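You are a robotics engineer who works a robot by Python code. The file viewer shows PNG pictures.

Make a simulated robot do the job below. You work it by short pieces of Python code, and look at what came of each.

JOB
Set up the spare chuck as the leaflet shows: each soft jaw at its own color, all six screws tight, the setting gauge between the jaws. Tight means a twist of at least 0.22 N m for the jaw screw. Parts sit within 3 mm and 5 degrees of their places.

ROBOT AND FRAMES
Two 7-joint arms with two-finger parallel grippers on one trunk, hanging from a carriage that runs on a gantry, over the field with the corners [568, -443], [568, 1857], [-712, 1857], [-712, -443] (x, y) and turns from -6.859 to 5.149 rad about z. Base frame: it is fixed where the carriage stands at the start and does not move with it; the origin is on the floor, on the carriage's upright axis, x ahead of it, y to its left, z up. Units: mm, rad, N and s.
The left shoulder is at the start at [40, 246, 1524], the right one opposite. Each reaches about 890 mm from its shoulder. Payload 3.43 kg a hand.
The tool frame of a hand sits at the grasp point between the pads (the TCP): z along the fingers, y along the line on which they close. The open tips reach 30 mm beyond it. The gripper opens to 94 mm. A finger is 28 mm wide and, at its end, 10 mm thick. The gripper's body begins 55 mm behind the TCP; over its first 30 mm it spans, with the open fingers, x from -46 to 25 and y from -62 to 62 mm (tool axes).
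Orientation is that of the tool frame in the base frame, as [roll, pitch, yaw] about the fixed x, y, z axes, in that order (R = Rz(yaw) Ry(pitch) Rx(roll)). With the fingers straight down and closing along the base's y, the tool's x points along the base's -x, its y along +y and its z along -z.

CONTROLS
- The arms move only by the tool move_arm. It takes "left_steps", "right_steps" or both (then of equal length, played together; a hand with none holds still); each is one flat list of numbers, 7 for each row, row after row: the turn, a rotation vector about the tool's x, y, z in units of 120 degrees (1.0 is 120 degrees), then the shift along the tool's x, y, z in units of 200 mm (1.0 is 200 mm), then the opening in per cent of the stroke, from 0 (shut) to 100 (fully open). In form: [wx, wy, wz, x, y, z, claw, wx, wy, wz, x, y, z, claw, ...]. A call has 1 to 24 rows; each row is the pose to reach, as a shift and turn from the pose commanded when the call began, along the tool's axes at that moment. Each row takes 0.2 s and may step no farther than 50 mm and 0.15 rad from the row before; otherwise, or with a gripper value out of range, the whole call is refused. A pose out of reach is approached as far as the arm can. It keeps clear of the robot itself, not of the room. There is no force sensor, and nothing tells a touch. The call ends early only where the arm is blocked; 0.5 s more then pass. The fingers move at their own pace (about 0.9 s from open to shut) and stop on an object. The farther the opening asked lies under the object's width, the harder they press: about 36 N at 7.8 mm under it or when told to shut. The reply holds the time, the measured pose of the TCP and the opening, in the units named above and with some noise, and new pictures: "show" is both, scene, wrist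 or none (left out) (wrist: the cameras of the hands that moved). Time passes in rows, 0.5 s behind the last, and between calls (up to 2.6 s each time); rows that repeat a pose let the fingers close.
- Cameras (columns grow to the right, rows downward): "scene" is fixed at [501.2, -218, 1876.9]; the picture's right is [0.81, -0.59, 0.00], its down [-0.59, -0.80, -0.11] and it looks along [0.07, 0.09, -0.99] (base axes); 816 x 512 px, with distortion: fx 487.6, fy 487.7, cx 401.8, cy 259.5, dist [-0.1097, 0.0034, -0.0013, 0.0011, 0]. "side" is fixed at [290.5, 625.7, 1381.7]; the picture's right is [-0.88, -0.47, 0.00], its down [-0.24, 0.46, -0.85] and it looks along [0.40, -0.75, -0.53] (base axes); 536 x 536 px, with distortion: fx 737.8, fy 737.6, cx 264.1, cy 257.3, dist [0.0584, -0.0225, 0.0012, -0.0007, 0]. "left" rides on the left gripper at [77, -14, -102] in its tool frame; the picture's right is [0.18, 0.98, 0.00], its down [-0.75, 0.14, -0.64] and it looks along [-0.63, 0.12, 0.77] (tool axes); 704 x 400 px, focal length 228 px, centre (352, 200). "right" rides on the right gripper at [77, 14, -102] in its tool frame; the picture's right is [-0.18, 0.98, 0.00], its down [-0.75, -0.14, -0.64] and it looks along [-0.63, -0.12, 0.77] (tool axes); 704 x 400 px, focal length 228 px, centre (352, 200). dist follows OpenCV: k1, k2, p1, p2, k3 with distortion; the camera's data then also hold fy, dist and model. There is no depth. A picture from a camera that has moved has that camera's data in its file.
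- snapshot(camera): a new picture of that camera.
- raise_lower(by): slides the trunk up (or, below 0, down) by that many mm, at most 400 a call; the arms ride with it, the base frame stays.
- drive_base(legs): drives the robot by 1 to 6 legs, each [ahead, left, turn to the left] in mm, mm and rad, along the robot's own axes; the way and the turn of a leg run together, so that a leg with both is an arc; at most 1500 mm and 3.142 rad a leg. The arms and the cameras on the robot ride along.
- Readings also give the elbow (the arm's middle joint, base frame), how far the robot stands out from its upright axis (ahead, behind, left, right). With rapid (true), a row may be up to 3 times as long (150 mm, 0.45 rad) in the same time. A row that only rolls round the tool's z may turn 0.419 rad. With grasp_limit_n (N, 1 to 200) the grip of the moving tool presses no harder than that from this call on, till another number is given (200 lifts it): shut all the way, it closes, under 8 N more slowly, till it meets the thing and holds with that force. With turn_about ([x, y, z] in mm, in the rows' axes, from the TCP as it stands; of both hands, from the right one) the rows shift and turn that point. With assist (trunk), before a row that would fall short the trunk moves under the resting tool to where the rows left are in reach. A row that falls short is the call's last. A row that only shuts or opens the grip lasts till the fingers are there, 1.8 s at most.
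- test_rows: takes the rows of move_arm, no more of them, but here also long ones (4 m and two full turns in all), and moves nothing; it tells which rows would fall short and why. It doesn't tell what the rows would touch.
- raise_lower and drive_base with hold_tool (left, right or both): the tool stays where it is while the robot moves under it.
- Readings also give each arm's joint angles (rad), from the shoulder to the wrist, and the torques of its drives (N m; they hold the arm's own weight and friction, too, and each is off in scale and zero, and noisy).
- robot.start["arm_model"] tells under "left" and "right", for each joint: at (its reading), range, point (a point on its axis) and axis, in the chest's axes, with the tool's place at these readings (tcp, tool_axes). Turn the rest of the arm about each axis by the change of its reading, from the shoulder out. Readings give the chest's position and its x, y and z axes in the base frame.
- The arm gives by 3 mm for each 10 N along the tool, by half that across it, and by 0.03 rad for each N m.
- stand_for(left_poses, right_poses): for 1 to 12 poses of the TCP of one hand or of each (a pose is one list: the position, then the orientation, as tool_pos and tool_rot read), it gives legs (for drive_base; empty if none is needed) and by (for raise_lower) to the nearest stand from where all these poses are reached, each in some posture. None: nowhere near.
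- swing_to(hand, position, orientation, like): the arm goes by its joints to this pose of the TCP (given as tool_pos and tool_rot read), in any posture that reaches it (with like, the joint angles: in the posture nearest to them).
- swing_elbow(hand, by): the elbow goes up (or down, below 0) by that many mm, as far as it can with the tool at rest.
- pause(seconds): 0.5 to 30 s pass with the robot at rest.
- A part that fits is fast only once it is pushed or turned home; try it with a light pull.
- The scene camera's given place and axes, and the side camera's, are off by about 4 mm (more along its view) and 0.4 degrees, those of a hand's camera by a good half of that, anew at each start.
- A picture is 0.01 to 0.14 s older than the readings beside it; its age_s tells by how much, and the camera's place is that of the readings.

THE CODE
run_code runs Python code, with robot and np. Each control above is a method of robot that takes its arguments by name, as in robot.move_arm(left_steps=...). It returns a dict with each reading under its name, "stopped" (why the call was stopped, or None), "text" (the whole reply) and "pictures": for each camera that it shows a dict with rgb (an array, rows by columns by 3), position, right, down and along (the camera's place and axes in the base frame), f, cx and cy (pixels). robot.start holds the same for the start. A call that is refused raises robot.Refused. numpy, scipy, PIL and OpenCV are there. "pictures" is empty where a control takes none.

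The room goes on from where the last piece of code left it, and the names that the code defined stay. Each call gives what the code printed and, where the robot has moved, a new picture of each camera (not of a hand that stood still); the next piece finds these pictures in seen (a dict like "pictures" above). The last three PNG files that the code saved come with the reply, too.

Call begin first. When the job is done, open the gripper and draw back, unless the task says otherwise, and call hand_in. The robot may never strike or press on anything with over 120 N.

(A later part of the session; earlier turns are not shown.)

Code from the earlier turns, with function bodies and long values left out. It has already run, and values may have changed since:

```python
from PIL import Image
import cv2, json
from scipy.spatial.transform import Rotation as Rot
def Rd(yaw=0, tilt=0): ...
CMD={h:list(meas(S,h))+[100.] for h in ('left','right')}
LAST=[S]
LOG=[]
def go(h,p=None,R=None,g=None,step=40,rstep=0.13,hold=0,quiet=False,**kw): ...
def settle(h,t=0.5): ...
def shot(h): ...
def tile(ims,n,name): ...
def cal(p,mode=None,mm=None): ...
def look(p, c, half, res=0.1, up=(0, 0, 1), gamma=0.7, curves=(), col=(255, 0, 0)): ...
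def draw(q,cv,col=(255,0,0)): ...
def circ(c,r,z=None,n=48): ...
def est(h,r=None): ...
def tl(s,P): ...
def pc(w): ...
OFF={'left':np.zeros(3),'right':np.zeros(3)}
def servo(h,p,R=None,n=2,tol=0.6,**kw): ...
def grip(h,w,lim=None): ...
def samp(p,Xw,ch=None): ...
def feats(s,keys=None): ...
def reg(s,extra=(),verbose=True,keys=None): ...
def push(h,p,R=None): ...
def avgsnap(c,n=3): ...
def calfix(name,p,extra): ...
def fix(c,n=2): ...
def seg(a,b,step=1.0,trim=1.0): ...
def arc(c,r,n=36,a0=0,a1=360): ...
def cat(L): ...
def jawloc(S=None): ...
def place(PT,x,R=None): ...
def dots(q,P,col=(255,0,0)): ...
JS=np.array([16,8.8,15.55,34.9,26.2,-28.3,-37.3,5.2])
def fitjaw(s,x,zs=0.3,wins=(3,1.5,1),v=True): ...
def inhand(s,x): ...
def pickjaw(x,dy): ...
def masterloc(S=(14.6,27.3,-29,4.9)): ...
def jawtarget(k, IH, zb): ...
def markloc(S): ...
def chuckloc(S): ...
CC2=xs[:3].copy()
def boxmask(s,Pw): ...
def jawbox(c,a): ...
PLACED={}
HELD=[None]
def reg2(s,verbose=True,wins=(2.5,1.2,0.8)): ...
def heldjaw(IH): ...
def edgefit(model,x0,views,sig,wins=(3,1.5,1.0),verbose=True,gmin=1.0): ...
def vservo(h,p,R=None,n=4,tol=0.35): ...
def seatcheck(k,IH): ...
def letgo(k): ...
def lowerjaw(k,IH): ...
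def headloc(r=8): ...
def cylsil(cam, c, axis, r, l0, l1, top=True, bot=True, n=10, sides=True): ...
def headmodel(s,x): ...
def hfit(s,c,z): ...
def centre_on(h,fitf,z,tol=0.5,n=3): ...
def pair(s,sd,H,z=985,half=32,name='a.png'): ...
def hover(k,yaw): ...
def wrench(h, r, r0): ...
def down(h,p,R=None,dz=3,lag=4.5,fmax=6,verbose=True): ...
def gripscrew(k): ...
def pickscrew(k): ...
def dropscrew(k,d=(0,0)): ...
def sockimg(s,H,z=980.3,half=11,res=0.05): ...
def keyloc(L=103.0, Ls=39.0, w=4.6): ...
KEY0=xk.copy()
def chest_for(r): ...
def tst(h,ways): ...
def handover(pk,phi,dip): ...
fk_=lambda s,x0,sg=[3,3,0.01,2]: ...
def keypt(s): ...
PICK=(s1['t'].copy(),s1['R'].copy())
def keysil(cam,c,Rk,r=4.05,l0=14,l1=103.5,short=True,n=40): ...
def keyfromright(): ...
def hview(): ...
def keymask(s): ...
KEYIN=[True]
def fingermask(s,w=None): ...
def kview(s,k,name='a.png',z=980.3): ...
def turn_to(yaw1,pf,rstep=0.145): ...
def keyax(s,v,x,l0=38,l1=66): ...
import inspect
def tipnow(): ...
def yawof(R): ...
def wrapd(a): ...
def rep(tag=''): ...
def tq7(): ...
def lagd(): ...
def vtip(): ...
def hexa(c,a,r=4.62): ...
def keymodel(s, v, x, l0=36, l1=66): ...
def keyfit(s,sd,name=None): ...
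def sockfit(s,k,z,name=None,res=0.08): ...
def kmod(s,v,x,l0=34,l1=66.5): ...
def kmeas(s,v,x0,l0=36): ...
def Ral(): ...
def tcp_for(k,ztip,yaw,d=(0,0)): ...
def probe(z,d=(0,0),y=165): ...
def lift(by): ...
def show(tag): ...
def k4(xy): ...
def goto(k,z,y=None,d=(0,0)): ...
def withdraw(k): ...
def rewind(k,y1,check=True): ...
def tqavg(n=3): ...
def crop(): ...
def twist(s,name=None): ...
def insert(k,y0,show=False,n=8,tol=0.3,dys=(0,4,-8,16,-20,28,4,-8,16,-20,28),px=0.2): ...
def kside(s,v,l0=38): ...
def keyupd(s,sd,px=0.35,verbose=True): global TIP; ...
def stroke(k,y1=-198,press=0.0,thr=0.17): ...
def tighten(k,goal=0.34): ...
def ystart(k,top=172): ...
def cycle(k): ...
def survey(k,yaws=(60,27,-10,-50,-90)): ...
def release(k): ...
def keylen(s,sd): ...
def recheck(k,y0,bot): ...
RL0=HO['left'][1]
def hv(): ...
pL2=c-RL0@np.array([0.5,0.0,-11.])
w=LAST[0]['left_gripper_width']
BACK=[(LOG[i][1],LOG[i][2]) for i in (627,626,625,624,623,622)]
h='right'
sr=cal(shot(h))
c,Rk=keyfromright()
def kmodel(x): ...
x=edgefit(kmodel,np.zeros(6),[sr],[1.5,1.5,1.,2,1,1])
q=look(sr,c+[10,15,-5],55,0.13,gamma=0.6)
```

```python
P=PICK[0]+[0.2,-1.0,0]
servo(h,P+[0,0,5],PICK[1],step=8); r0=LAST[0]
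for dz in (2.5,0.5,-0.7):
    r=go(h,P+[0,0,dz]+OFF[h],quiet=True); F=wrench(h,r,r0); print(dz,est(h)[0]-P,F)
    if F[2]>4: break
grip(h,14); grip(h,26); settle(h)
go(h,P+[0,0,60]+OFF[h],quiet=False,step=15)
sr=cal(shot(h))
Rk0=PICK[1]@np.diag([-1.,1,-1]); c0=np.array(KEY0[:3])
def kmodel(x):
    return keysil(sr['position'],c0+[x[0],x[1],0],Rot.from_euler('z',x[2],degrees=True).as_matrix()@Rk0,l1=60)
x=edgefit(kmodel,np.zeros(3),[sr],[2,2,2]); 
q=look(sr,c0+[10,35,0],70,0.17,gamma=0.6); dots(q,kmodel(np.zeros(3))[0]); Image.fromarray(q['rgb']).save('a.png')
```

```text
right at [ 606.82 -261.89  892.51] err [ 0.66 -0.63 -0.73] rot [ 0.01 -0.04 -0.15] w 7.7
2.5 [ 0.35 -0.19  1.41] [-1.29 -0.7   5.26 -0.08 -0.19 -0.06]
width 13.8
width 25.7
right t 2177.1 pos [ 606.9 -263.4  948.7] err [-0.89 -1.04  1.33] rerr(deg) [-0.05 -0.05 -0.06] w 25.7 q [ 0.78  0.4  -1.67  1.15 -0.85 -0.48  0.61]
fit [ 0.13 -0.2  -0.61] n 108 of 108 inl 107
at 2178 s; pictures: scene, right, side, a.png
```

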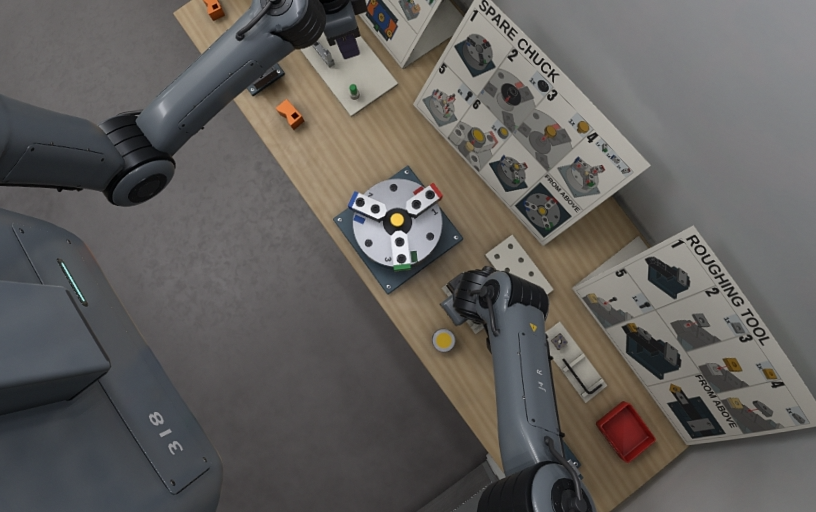

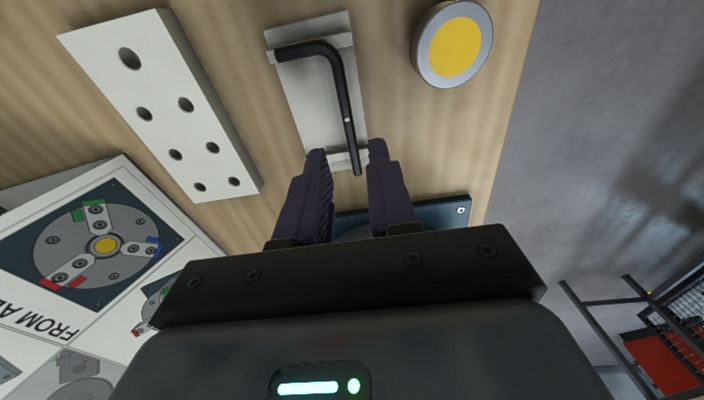

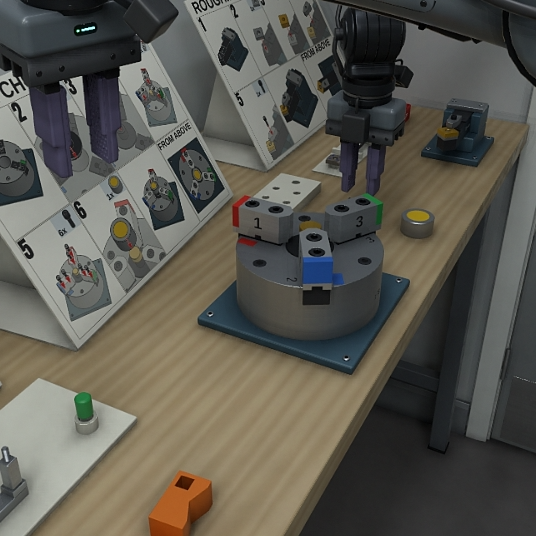

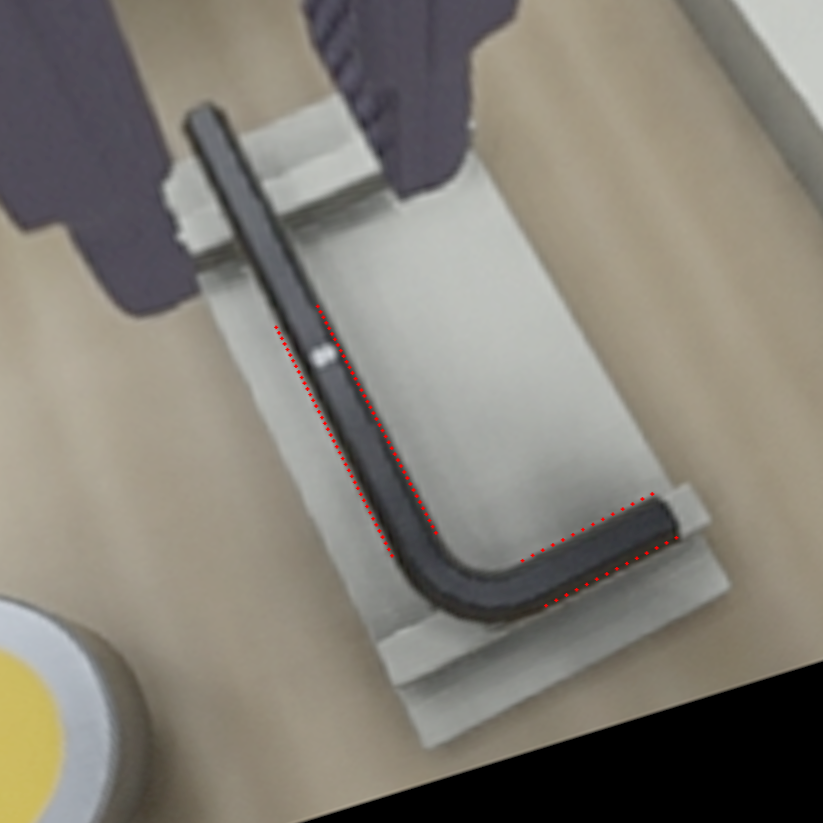

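```python
print(PLACED,HELD)
GV=[cal(shot(h))]
for p_,y_ in (([560,-280,975],90),([530,-300,975],50),([530,-305,975],0)):
    go(h,np.array(p_,float)+OFF[h],Rd(y_),pc(70),quiet=True); GV.append(cal(shot(h)))
sd=fix('side',4); sc=fix('scene',4)
G=np.array([530.3,-305.8,876.])
tile([look(v,G-[0,0,10],36,0.15,gamma=0.7,curves=[circ(G,24),circ(np.r_[G[:2],851],24)])['rgb'] for v in GV+[sd,sc]],3,'a.png')
```

```text
{'blue': array([562.81, -10.29, 973.8 , 119.93]), 'red': array([654.25, -63.22, 973.8 ,  -0.07]), 'green': array([ 562.69, -115.94,  973.8 , -120.07])} [None]
at 2184 s; pictures: scene, right, side, a.png
```

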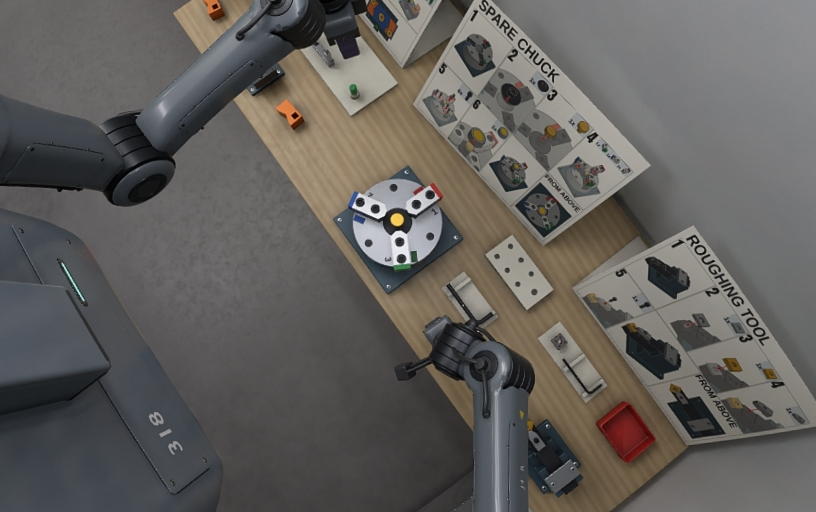

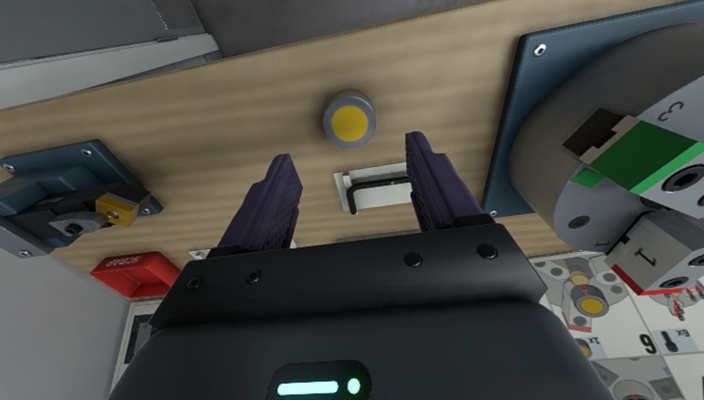

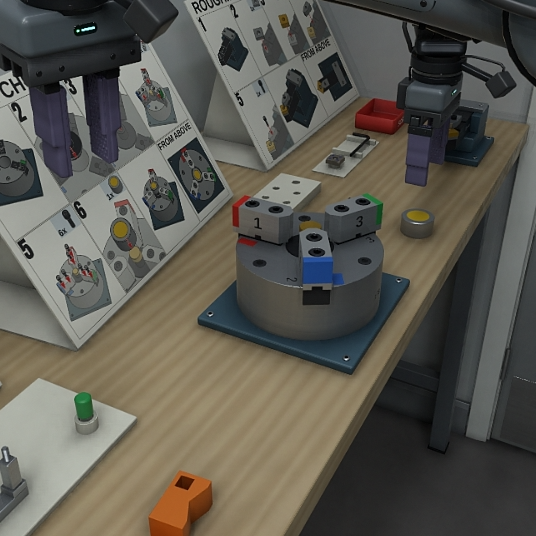

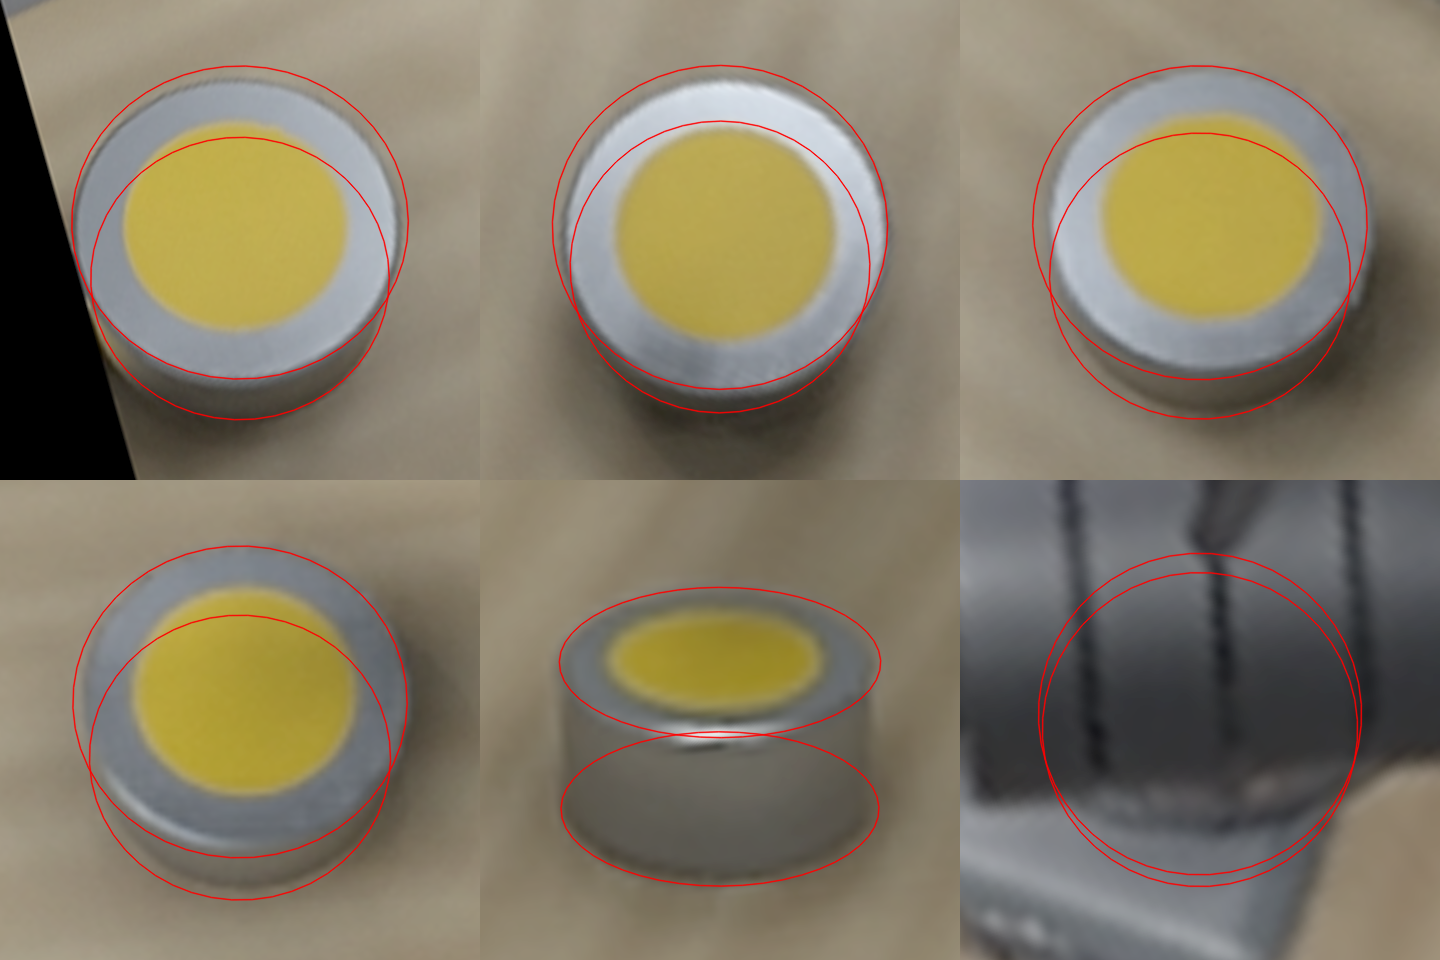

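```python
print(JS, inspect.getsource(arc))
x=edgefit(lambda x:arc(x[:3],x[3]),[531,-305.8,876,16],GV+[sd],[3,3,2,1]); GC=x[:3].copy(); RY=x[3]
for v in GV+[sd]:
    xv=edgefit(lambda x:arc(np.r_[x[:2],GC[2]],x[2]),np.r_[GC[:2],RY],[v],[3,3,1],verbose=False)
    xb=edgefit(lambda x:cylsil(v['position'],np.r_[xv[:2],GC[2]],np.array([0,0,-1.]),x[0],0.7,24,bot=False),[23.6],[v],[1],wins=(1.5,1),verbose=False)
    print(xv,xb,edgefit.inl)
print(tst(h,[(np.r_[GC[:2],894],Rd(0)),(np.r_[GC[:2],1050],Rd(0)),(np.r_[CC2[:2],1050],Rd(0)),(np.r_[CC2[:2],1004],Rd(0))])[:300])
def gfit(s,c0,z=None,v=False):
    x=edgefit(lambda x:arc(x[:3],RY),c0,[fingermask(dict(s))],[3,3,0.3 if z is None else z],wins=(2.5,1.2,0.8),verbose=v); return x
servo(h,np.r_[GC[:2],925],Rd(0),step=20)
s,c=centre_on(h,lambda s:gfit(s,GC),925)
print(c,s['t'])
```

```text
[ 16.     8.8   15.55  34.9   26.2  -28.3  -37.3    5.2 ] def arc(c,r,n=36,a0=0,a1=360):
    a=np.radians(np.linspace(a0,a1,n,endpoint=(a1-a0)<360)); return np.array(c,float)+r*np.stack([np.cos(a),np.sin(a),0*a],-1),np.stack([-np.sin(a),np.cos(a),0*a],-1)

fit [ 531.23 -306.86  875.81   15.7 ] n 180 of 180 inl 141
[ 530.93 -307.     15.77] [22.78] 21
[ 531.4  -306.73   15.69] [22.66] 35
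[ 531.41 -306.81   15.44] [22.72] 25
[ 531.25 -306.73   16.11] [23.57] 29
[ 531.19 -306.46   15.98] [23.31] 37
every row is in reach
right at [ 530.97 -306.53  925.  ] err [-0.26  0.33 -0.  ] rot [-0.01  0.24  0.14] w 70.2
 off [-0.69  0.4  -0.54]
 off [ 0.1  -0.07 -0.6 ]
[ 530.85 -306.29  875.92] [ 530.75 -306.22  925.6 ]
at 2187 s; pictures: scene, right, side
```

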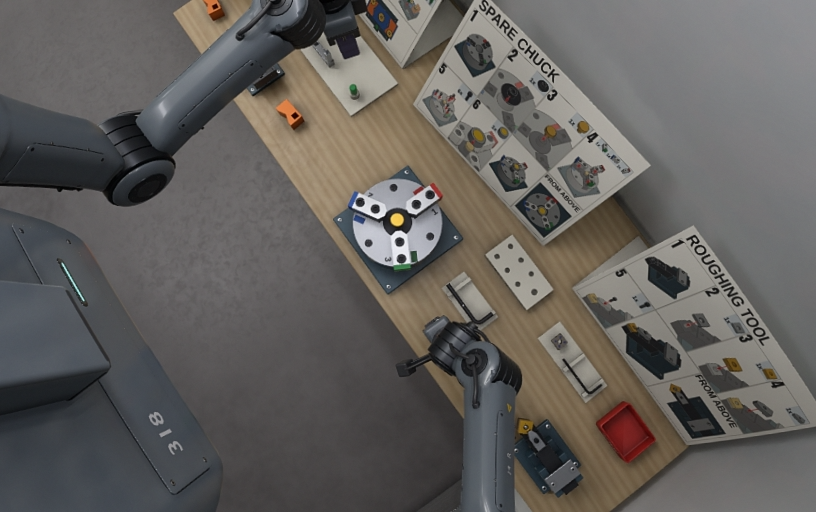

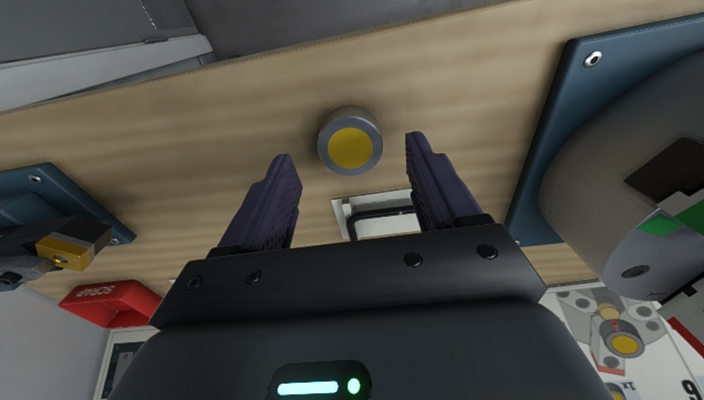

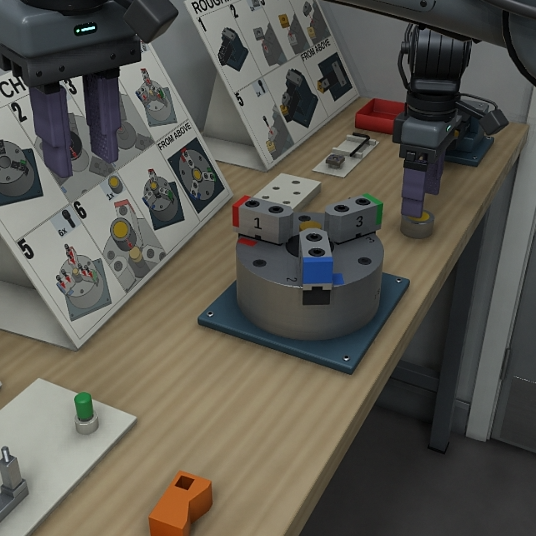

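```python
P=CMD[h][0]-OFF[h]; P[2]=894.5
ok=down(h,P,dz=6); assert ok
s,c=centre_on(h,lambda s:gfit(s,GC),894.5,tol=0.6,n=2); print(c,s['t'])
grip(h,0,200); settle(h); s=cal(shot(h)); c=gfit(s,c); print('in hand',s['R'].T@(c-s['t']),c)
r0=LAST[0]; go(h,CMD[h][0]+[0,0,25],step=8); print(wrench(h,LAST[0],r0))
s=cal(shot(h)); sd=fix('side',3)
def ghand(s,g0):
    x=edgefit(lambda x:tuple(a for a in (tl(s,arc(x[:3],RY)[0]),arc(x[:3],RY)[1]@s['R'].T)),g0,[fingermask(dict(s))],[2,2,0.3],wins=(2,1.2,0.8),verbose=True); return x
GH=ghand(s,[0,0,18.7]); cw=tl(s,GH)
tile([look(v,cw-[0,0,10],36,0.12,gamma=0.7,curves=[circ(cw,RY),circ(cw-[0,0,0.7],23.3),circ(cw-[0,0,24.3],23.3)])['rgb'] for v in (s,sd)],2,'a.png')
```

```text
down at [ 530.91 -306.53  894.63] err [-0.32  0.33  0.13] F [-1.65 -0.41  4.39]
 off [ 0.09  0.64 -0.07]
 off [ 0.08  0.88 -0.07]
 off [ 0.04  0.85 -0.07]
[ 530.89 -305.76  876.06] [ 530.85 -306.61  894.57]
width 46.1
in hand [-0.5   0.24 17.29] [ 530.22 -305.13  876.56]
right t 2196.9 pos [ 529.6 -306.8  917.3] err [-2.43 -0.57 -1.75] rerr(deg) [-0.03  0.17  0.15] w 46.1 q [ 0.41  0.56 -1.3   1.29 -0.75 -0.7   1.84]
[ 2.1   1.05 -7.47 -0.12  0.41  0.04]
fit [-0.82  0.22 17.89] n 36 of 36 inl 31
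at 2197 s; pictures: scene, right, side, a.png
```

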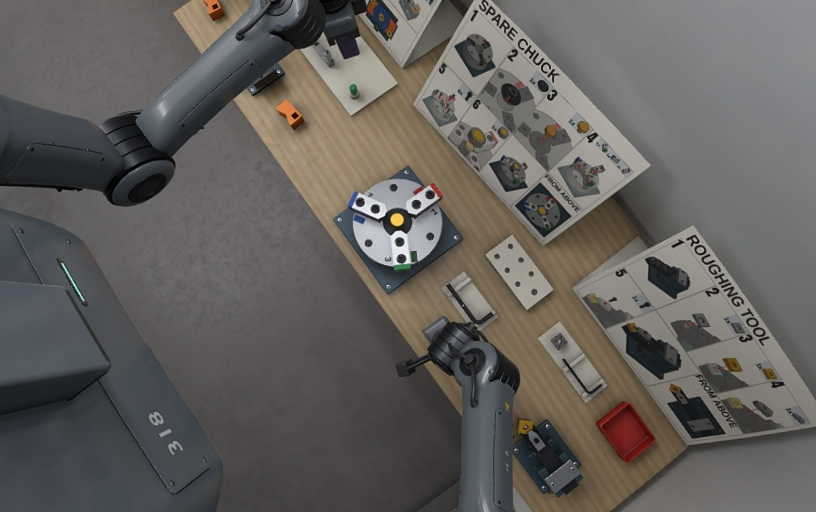

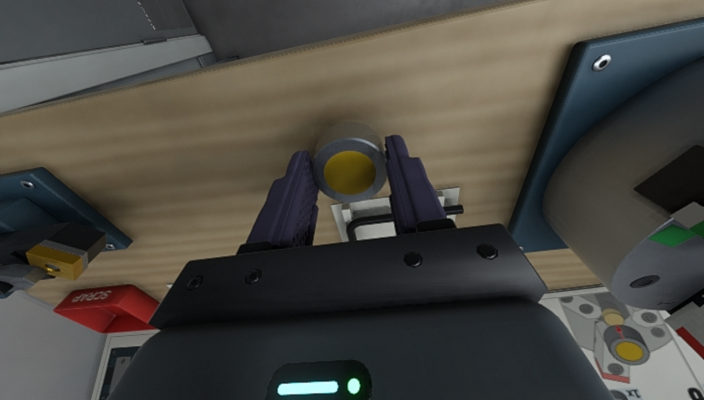

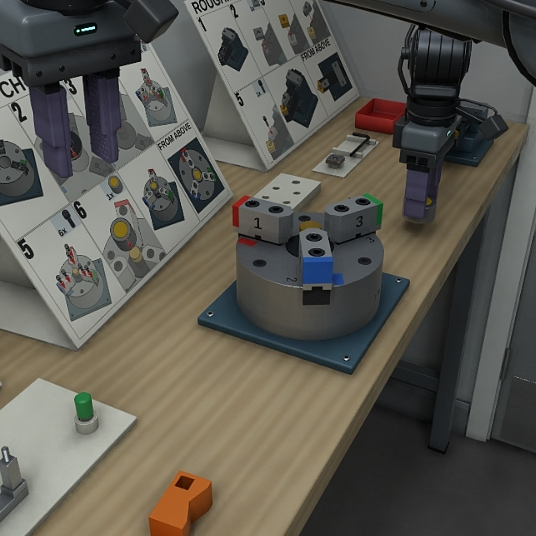

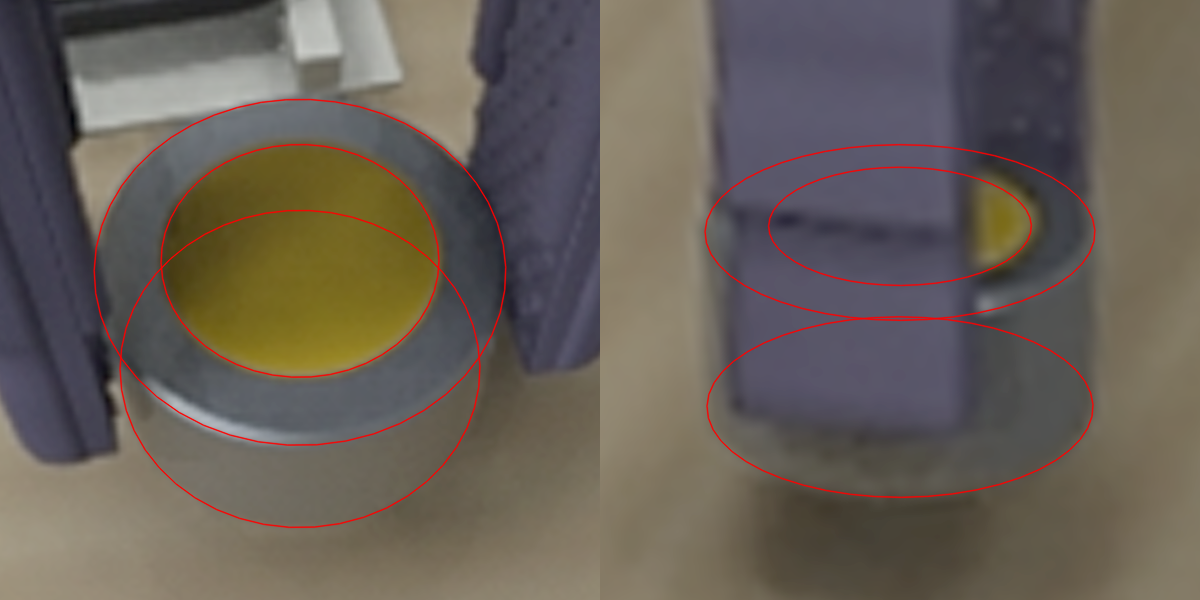

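```python
HELD[0]=np.vstack([circ([GH[0],GH[1],GH[2]+dz],25,n=16) for dz in (-1,26)])
R0=Rd(0)
go(h,np.r_[GC[:2],1055]+OFF[h],R0,quiet=True,step=25)
go(h,np.r_[CC2[:2],1055]+OFF[h],R0,quiet=True,step=25)
def gp(zb,d=(0,0)):   # TCP for the gauge's bottom at zb over the chuck axis
    return np.r_[np.array(CC2[:2])+d,zb+25]-R0@GH
servo(h,gp(984),R0,step=10)
s=vservo(h,gp(982),R0); GH=ghand(s,GH); cw=tl(s,GH); print(cw-np.r_[CC2[:2],25])
sd=fix('side',3)
def gview(s,sd,name='a.png'):
    cw=tl(s,GH); cv=[circ(cw,RY),circ(cw-[0,0,0.7],23.4),circ(cw-[0,0,24.3],23.4)]
    ims=[look(v,np.r_[CC2[:2],982],45,0.13,gamma=0.7,curves=cv) for v in (s,sd)]
    for q in ims:
        for x in PLACED.values(): dots(q,place(jawloc(),x)[0])
    tile([q['rgb'] for q in ims],2,name)
gview(s,sd)
```

```text
right at [ 592.09  -63.45 1027.13] err [-0.36 -0.17  0.24] rot [-0.03  0.25  0.09] w 46.1
 vis 135 err [0.2  0.11 0.94] rot [0.   0.2  0.15]
fit [-1.34  0.22 17.81] n 36 of 36 inl 30
[  0.65   0.12 983.01]
at 2205 s; pictures: scene, right, side, a.png
```

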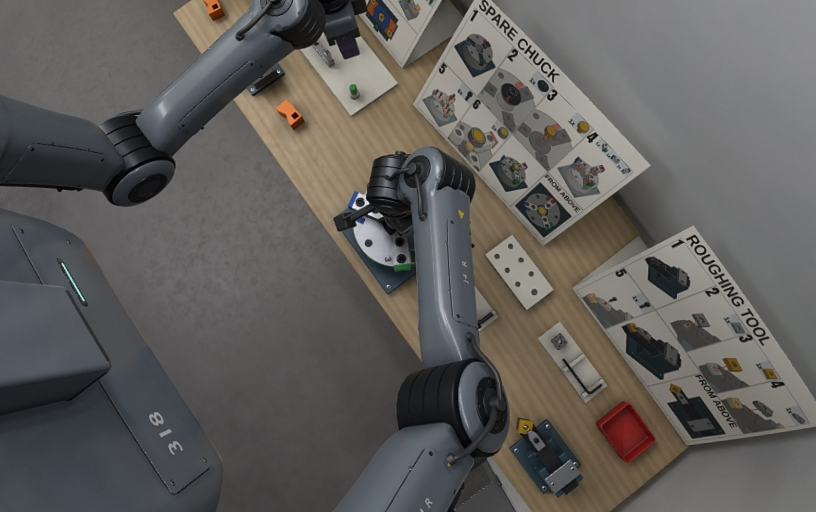

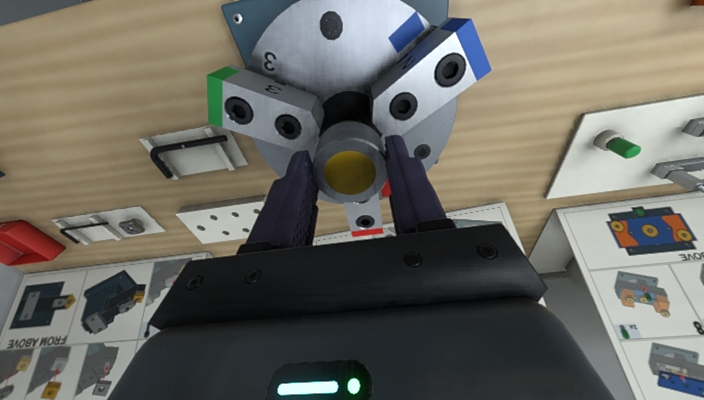

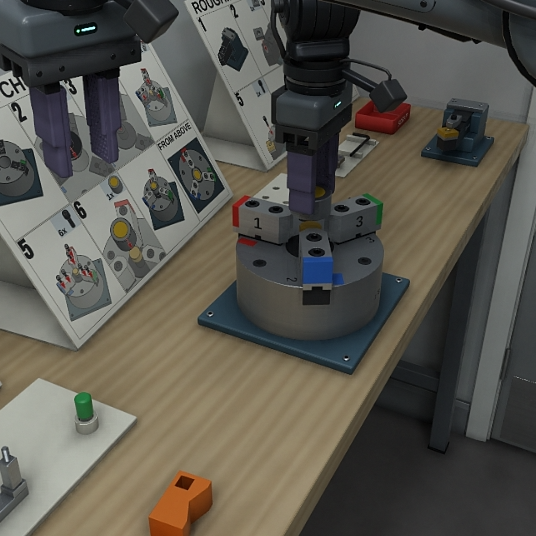

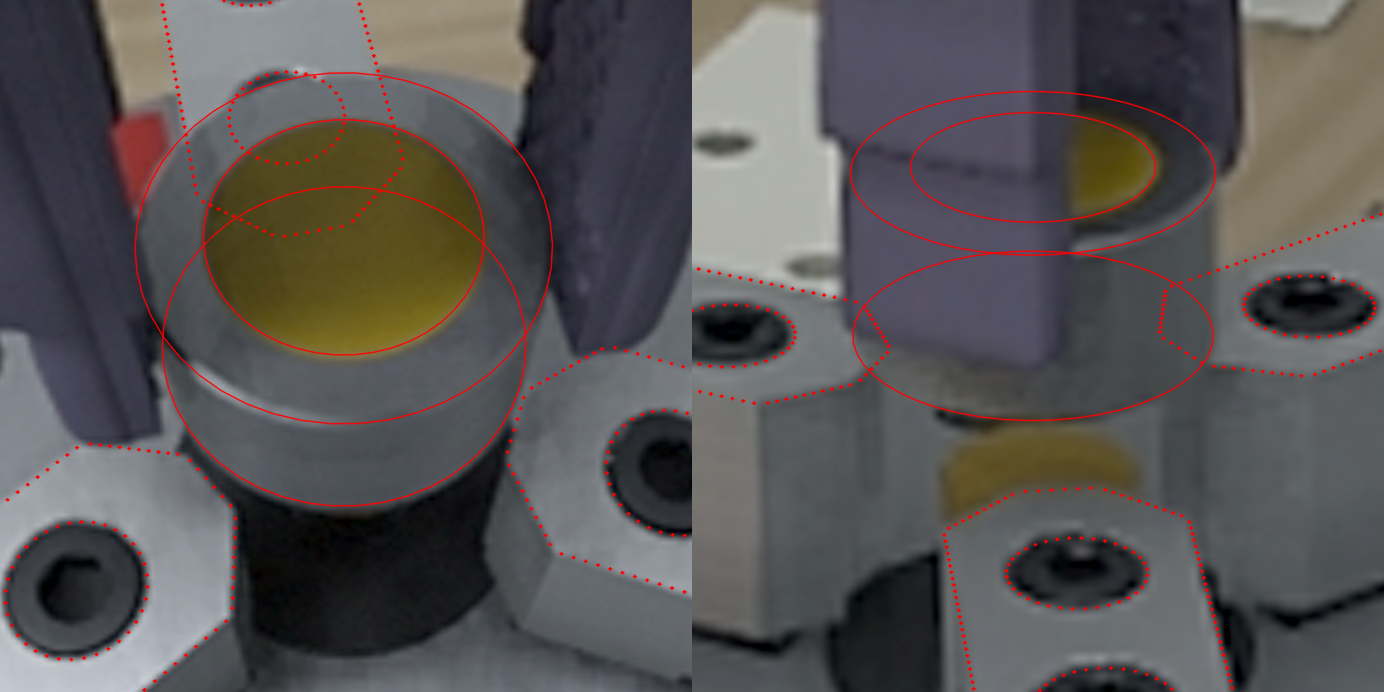

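```python
GH=np.array([-0.85,0.22,18.0])
def gpos():
    s=reg2(cal(shot(h)),verbose=False); return tl(s,GH)-np.r_[CC2[:2],25],s
def ggo(zb,d=(0,0)): return go(h,gp(zb,d)+OFF[h],R0,quiet=True)
for i in range(7):
    ggo(980); ggo(976); e,s=gpos(); e[2]-=976; print(e,edgefit.inl); assert np.abs(e).max()<3
    OFF[h]=OFF[h]-e*[0,0,0.5]
    if np.hypot(*e[:2])<0.25+0.04*i: break
    OFF[h]=OFF[h]-e*[0.6,0.6,0]
r0=LAST[0]
for zb in (973.5,971.5,969,966.5,964.5):
    r=ggo(zb); F=wrench(h,r,r0); e,s=gpos(); print(zb,e,'F',F)
    if e[2]-zb>1.8 or F[2]>9: break
sd=fix('side',3); gview(s,sd)
```

```text
[0.63 0.28 0.43] 146
[-0.47 -0.09 -0.08] 149
[ 0.69 -0.28 -0.45] 143
[0.3  0.12 0.26] 147
973.5 [ -0.63   0.05 973.51] F [ 0.37  0.2  -0.05 -0.01  0.04  0.01]
971.5 [ -0.16  -0.63 971.49] F [ 0.05 -1.3   1.42  0.27 -0.01 -0.  ]
969 [ -0.39  -0.6  968.81] F [-0.5  -1.61  2.39  0.14 -0.07 -0.05]
966.5 [  0.21   0.24 965.85] F [ 0.2  -0.98  1.23  0.04  0.13 -0.04]
964.5 [ -0.04   0.02 964.2 ] F [-0.54 -1.96  2.96  0.22 -0.12 -0.05]
at 2216 s; pictures: scene, right, side, a.png
```

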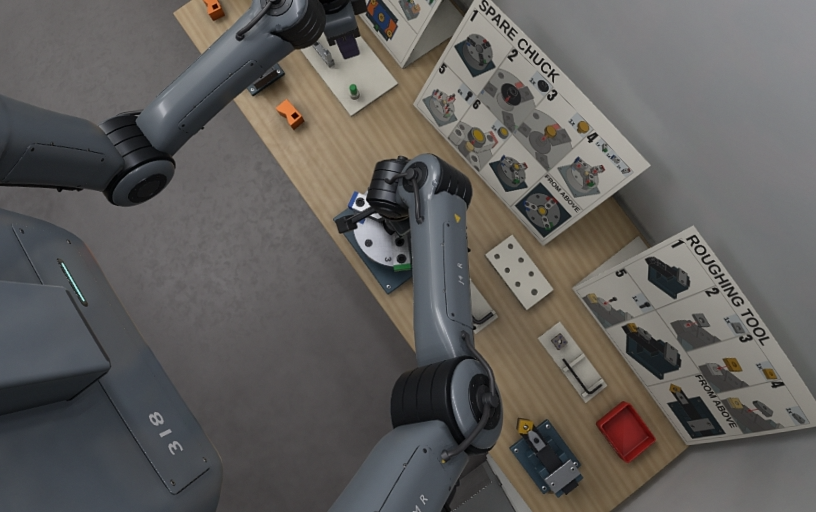

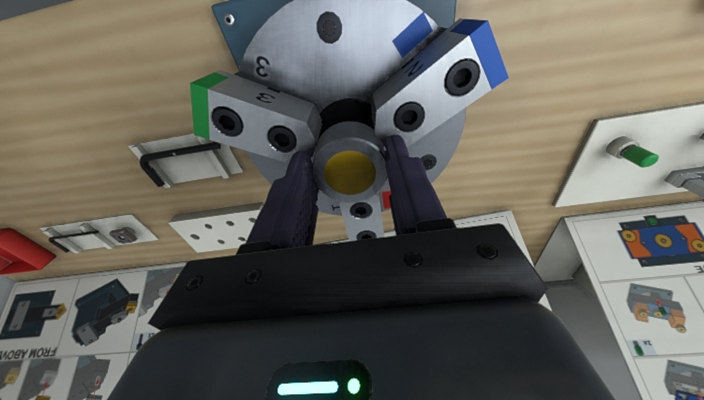

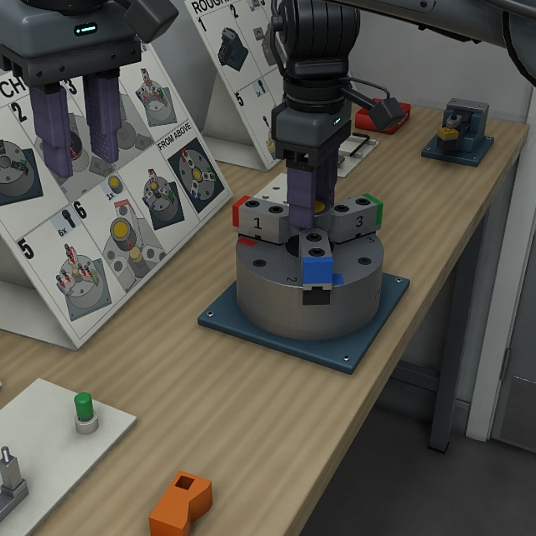

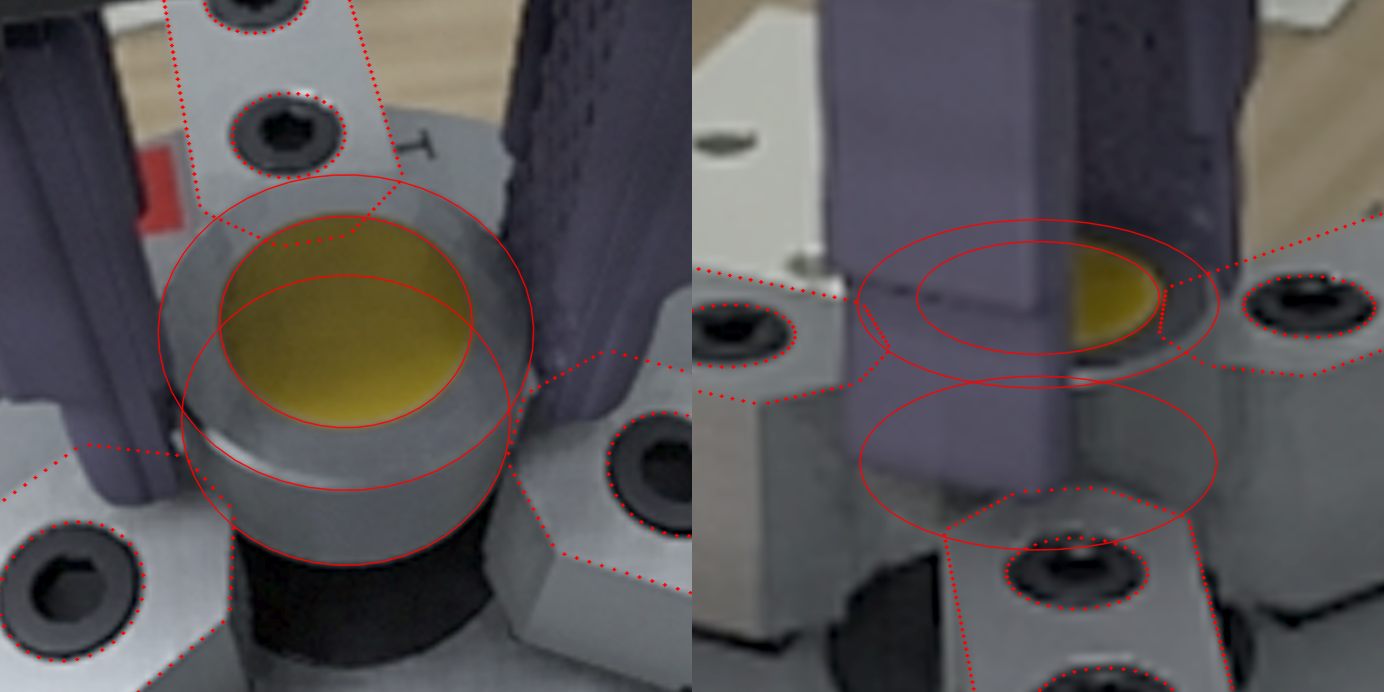

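```python
for zb in (963.3,962.3,961.3,960.3):
    r=ggo(zb); F=wrench(h,r,r0); e,s=gpos(); print(zb,e,'F',F,'finger tips',s['t'][2]-30)
    if F[2]>9 or s['t'][2]-30<974.6: break
print(ghand(s,GH))
sd=fix('side',3); gview(s,sd)
```

```text
963.3 [  0.03   0.05 964.15] F [-1.12 -2.59  6.39  0.39 -0.05 -0.05] finger tips 977.1501455285871
962.3 [  0.08   0.06 964.09] F [-2.04 -2.36  8.46  0.25 -0.44 -0.06] finger tips 977.0894081776548
961.3 [  0.17   0.12 964.07] F [-3.17 -3.29 11.99  0.27 -0.44 -0.05] finger tips 977.0762812025714
fit [-1.43  0.24 17.95] n 36 of 36 inl 30
[-1.43  0.24 17.95]
at 2219 s; pictures: scene, side, a.png
```

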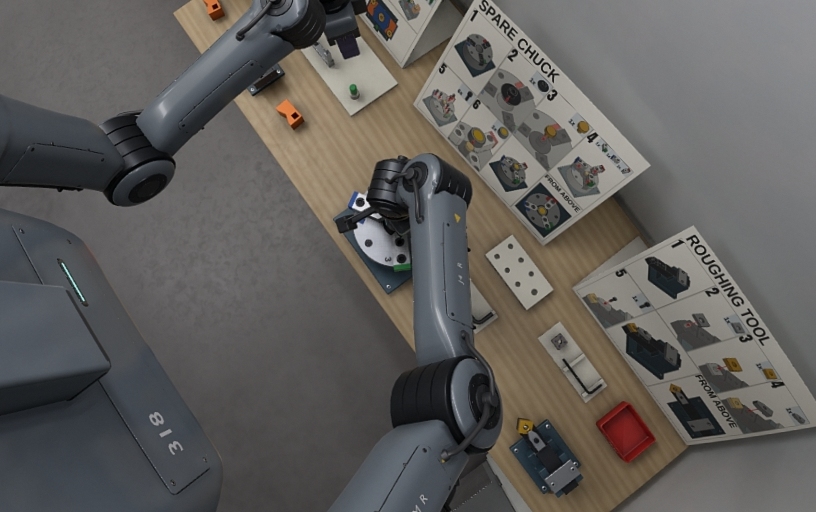

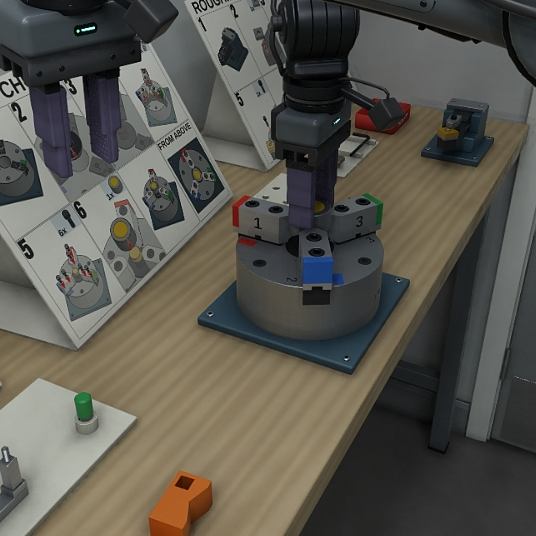

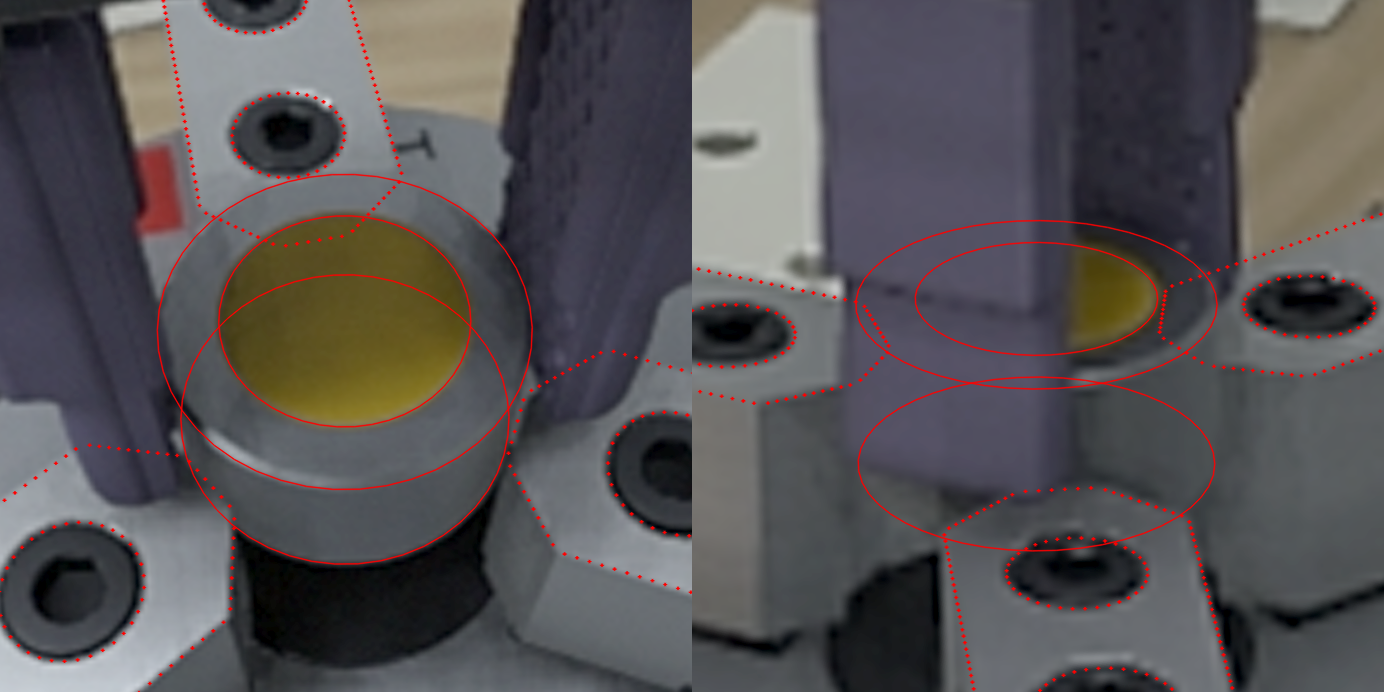

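```python
ggo(963.3); grip(h,52); grip(h,62); settle(h)
go(h,gp(963.3+40)+OFF[h],R0,quiet=True,step=10); HELD[0]=np.vstack([circ([0,0,0],1,n=4)])*0+[0,0,-200]; HELD[0]=None
FV=[]
for p_,y_ in (([610,-63,1050],0),([593,-45,1050],70),([593,-80,1050],-50)):
    go(h,np.array(p_,float)+OFF[h],Rd(y_),pc(85),quiet=True); FV.append(reg2(cal(shot(h)),verbose=False))
sd=fix('side',4)
def gm(x):
    R=Rot.from_rotvec(np.radians([x[3],x[4],0])).as_matrix(); P,T=arc([0,0,0],RY); return P@R.T+x[:3],T@R.T
x=edgefit(gm,[CC2[0],CC2[1],989,0,0],[fingermask(dict(v)) for v in FV]+[sd],[2,2,2,3,3]); print('gauge',x-np.r_[CC2[:2],0,0,0])
tile([look(v,np.r_[CC2[:2],965],100,0.33,gamma=0.7)['rgb'] for v in FV+[sd]],2,'a.png')
```

```text
width 51.8
width 61.9
fit [593.49 -62.74 989.51  -1.37  -0.28] n 142 of 144 inl 107
gauge [  0.23   0.32 989.51  -1.37  -0.28]
at 2232 s; pictures: scene, right, side, a.png
```

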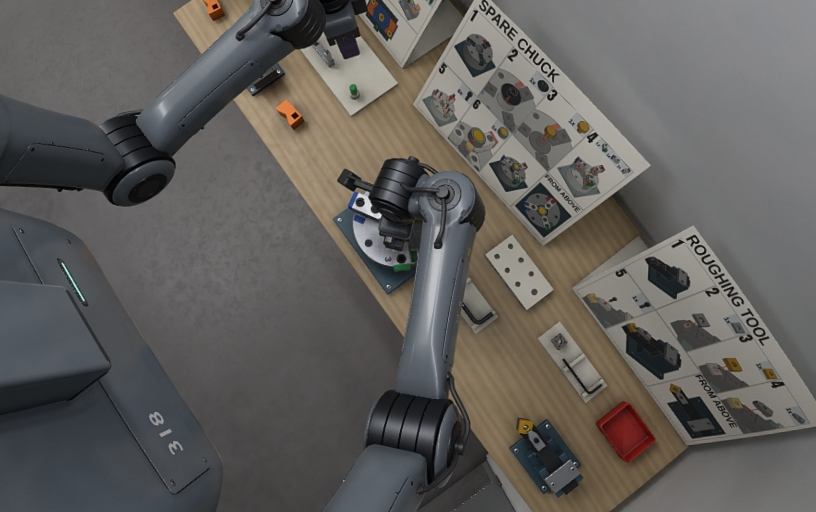

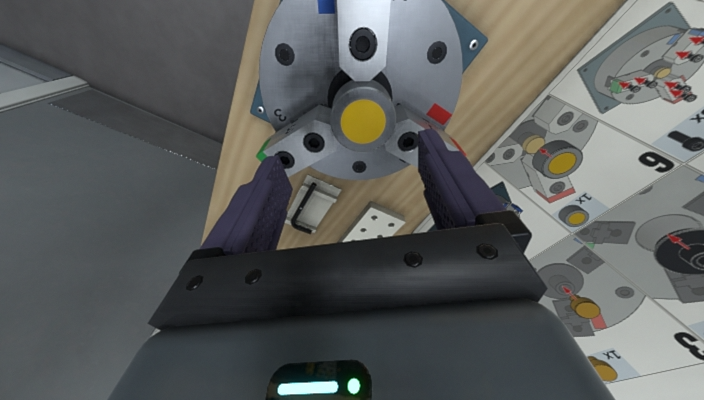

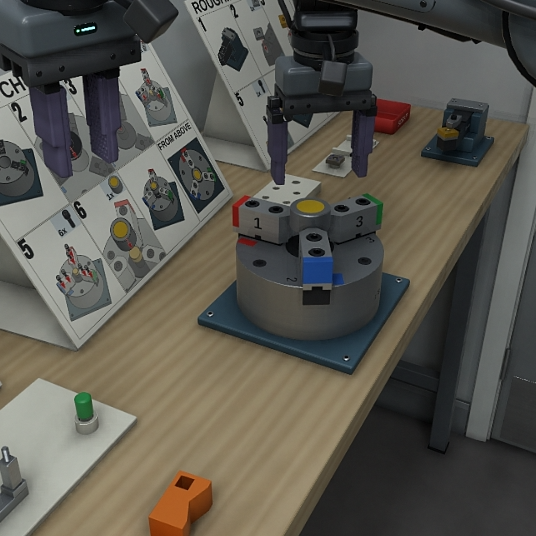

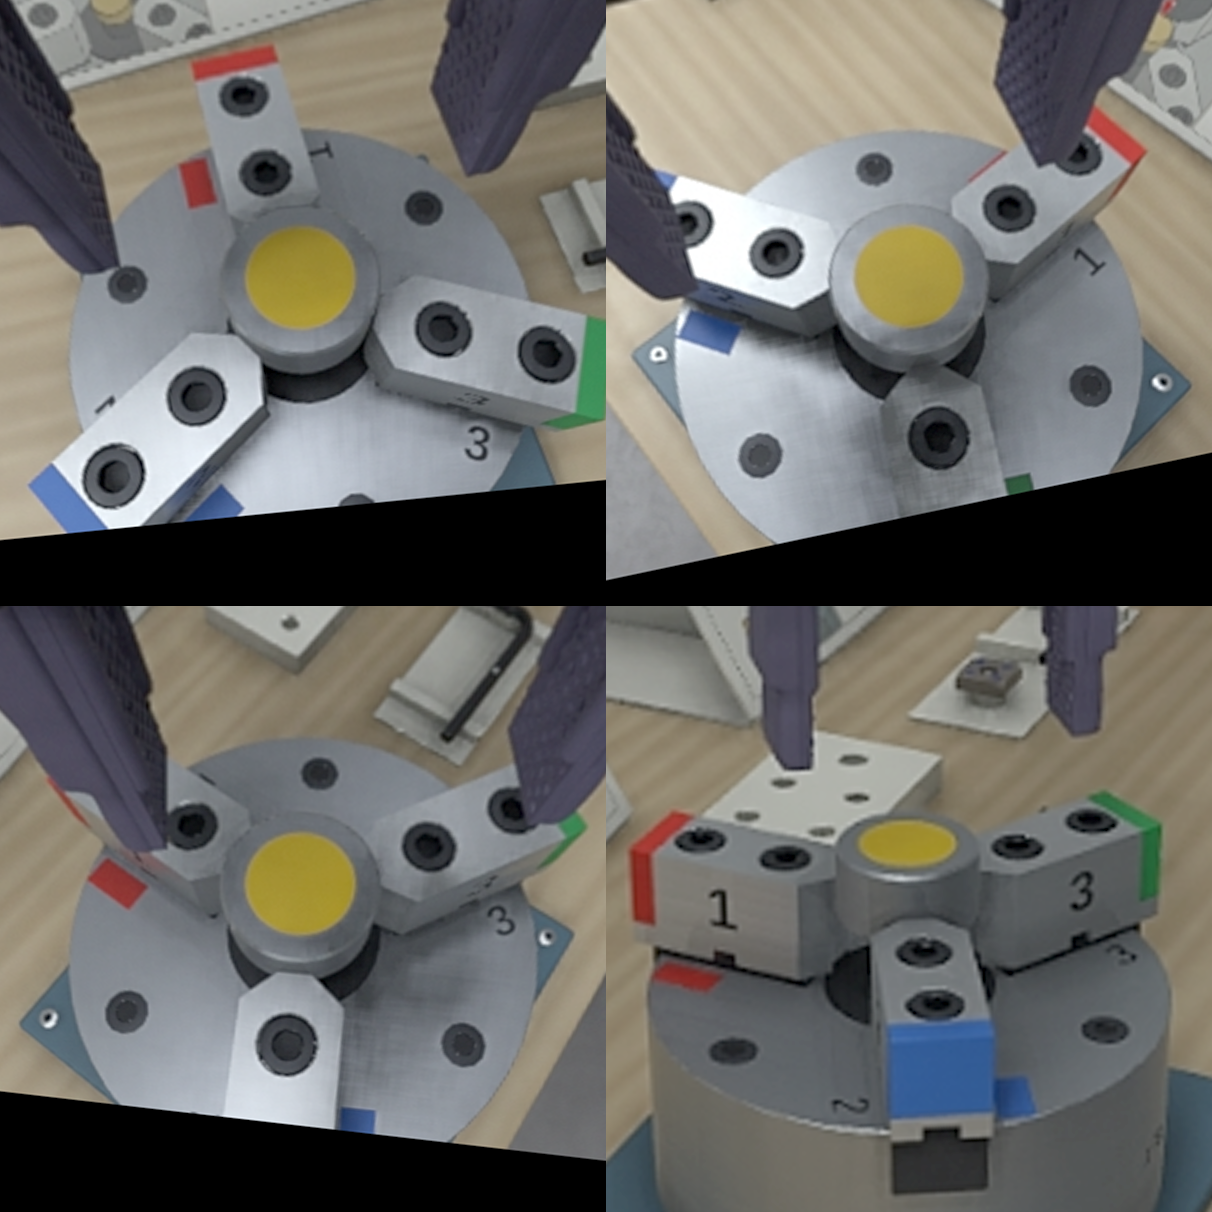

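```python
go(h,np.array([593,-90,1110.]),Rd(0),quiet=True); go(h,np.array([520,-400,1130.]),Rd(20),pc(94),quiet=False)
tp=[(np.array([680,60,1130.]),Rd(-10,15)),(np.array([730,-90,1040.]),Rd(0,35))]
t_=tst('left',tp); print(t_[:300])
if t_.startswith('every'):
    for p_,R_ in tp: go('left',p_,R_,pc(94),quiet=True)
    sl=cal(shot('left')); im=np.rot90(sl['rgb'],2)
    Image.fromarray(cv2.resize(im[170:400,150:560],None,fx=3.5,fy=3.5,interpolation=cv2.INTER_CUBIC)).save('a.png')
```

```text
right t 2238.4 pos [ 518.6 -397.5 1129.2] err [-1.4  2.5 -0.8] rerr(deg) [-0.18  0.06 -0.03] w 94.0 q [-0.36 -0.12  0.23  2.1  -0.22 -1.73 -0.39]
every row is in reach
at 2242 s; pictures: scene, right, left, side, a.png
```

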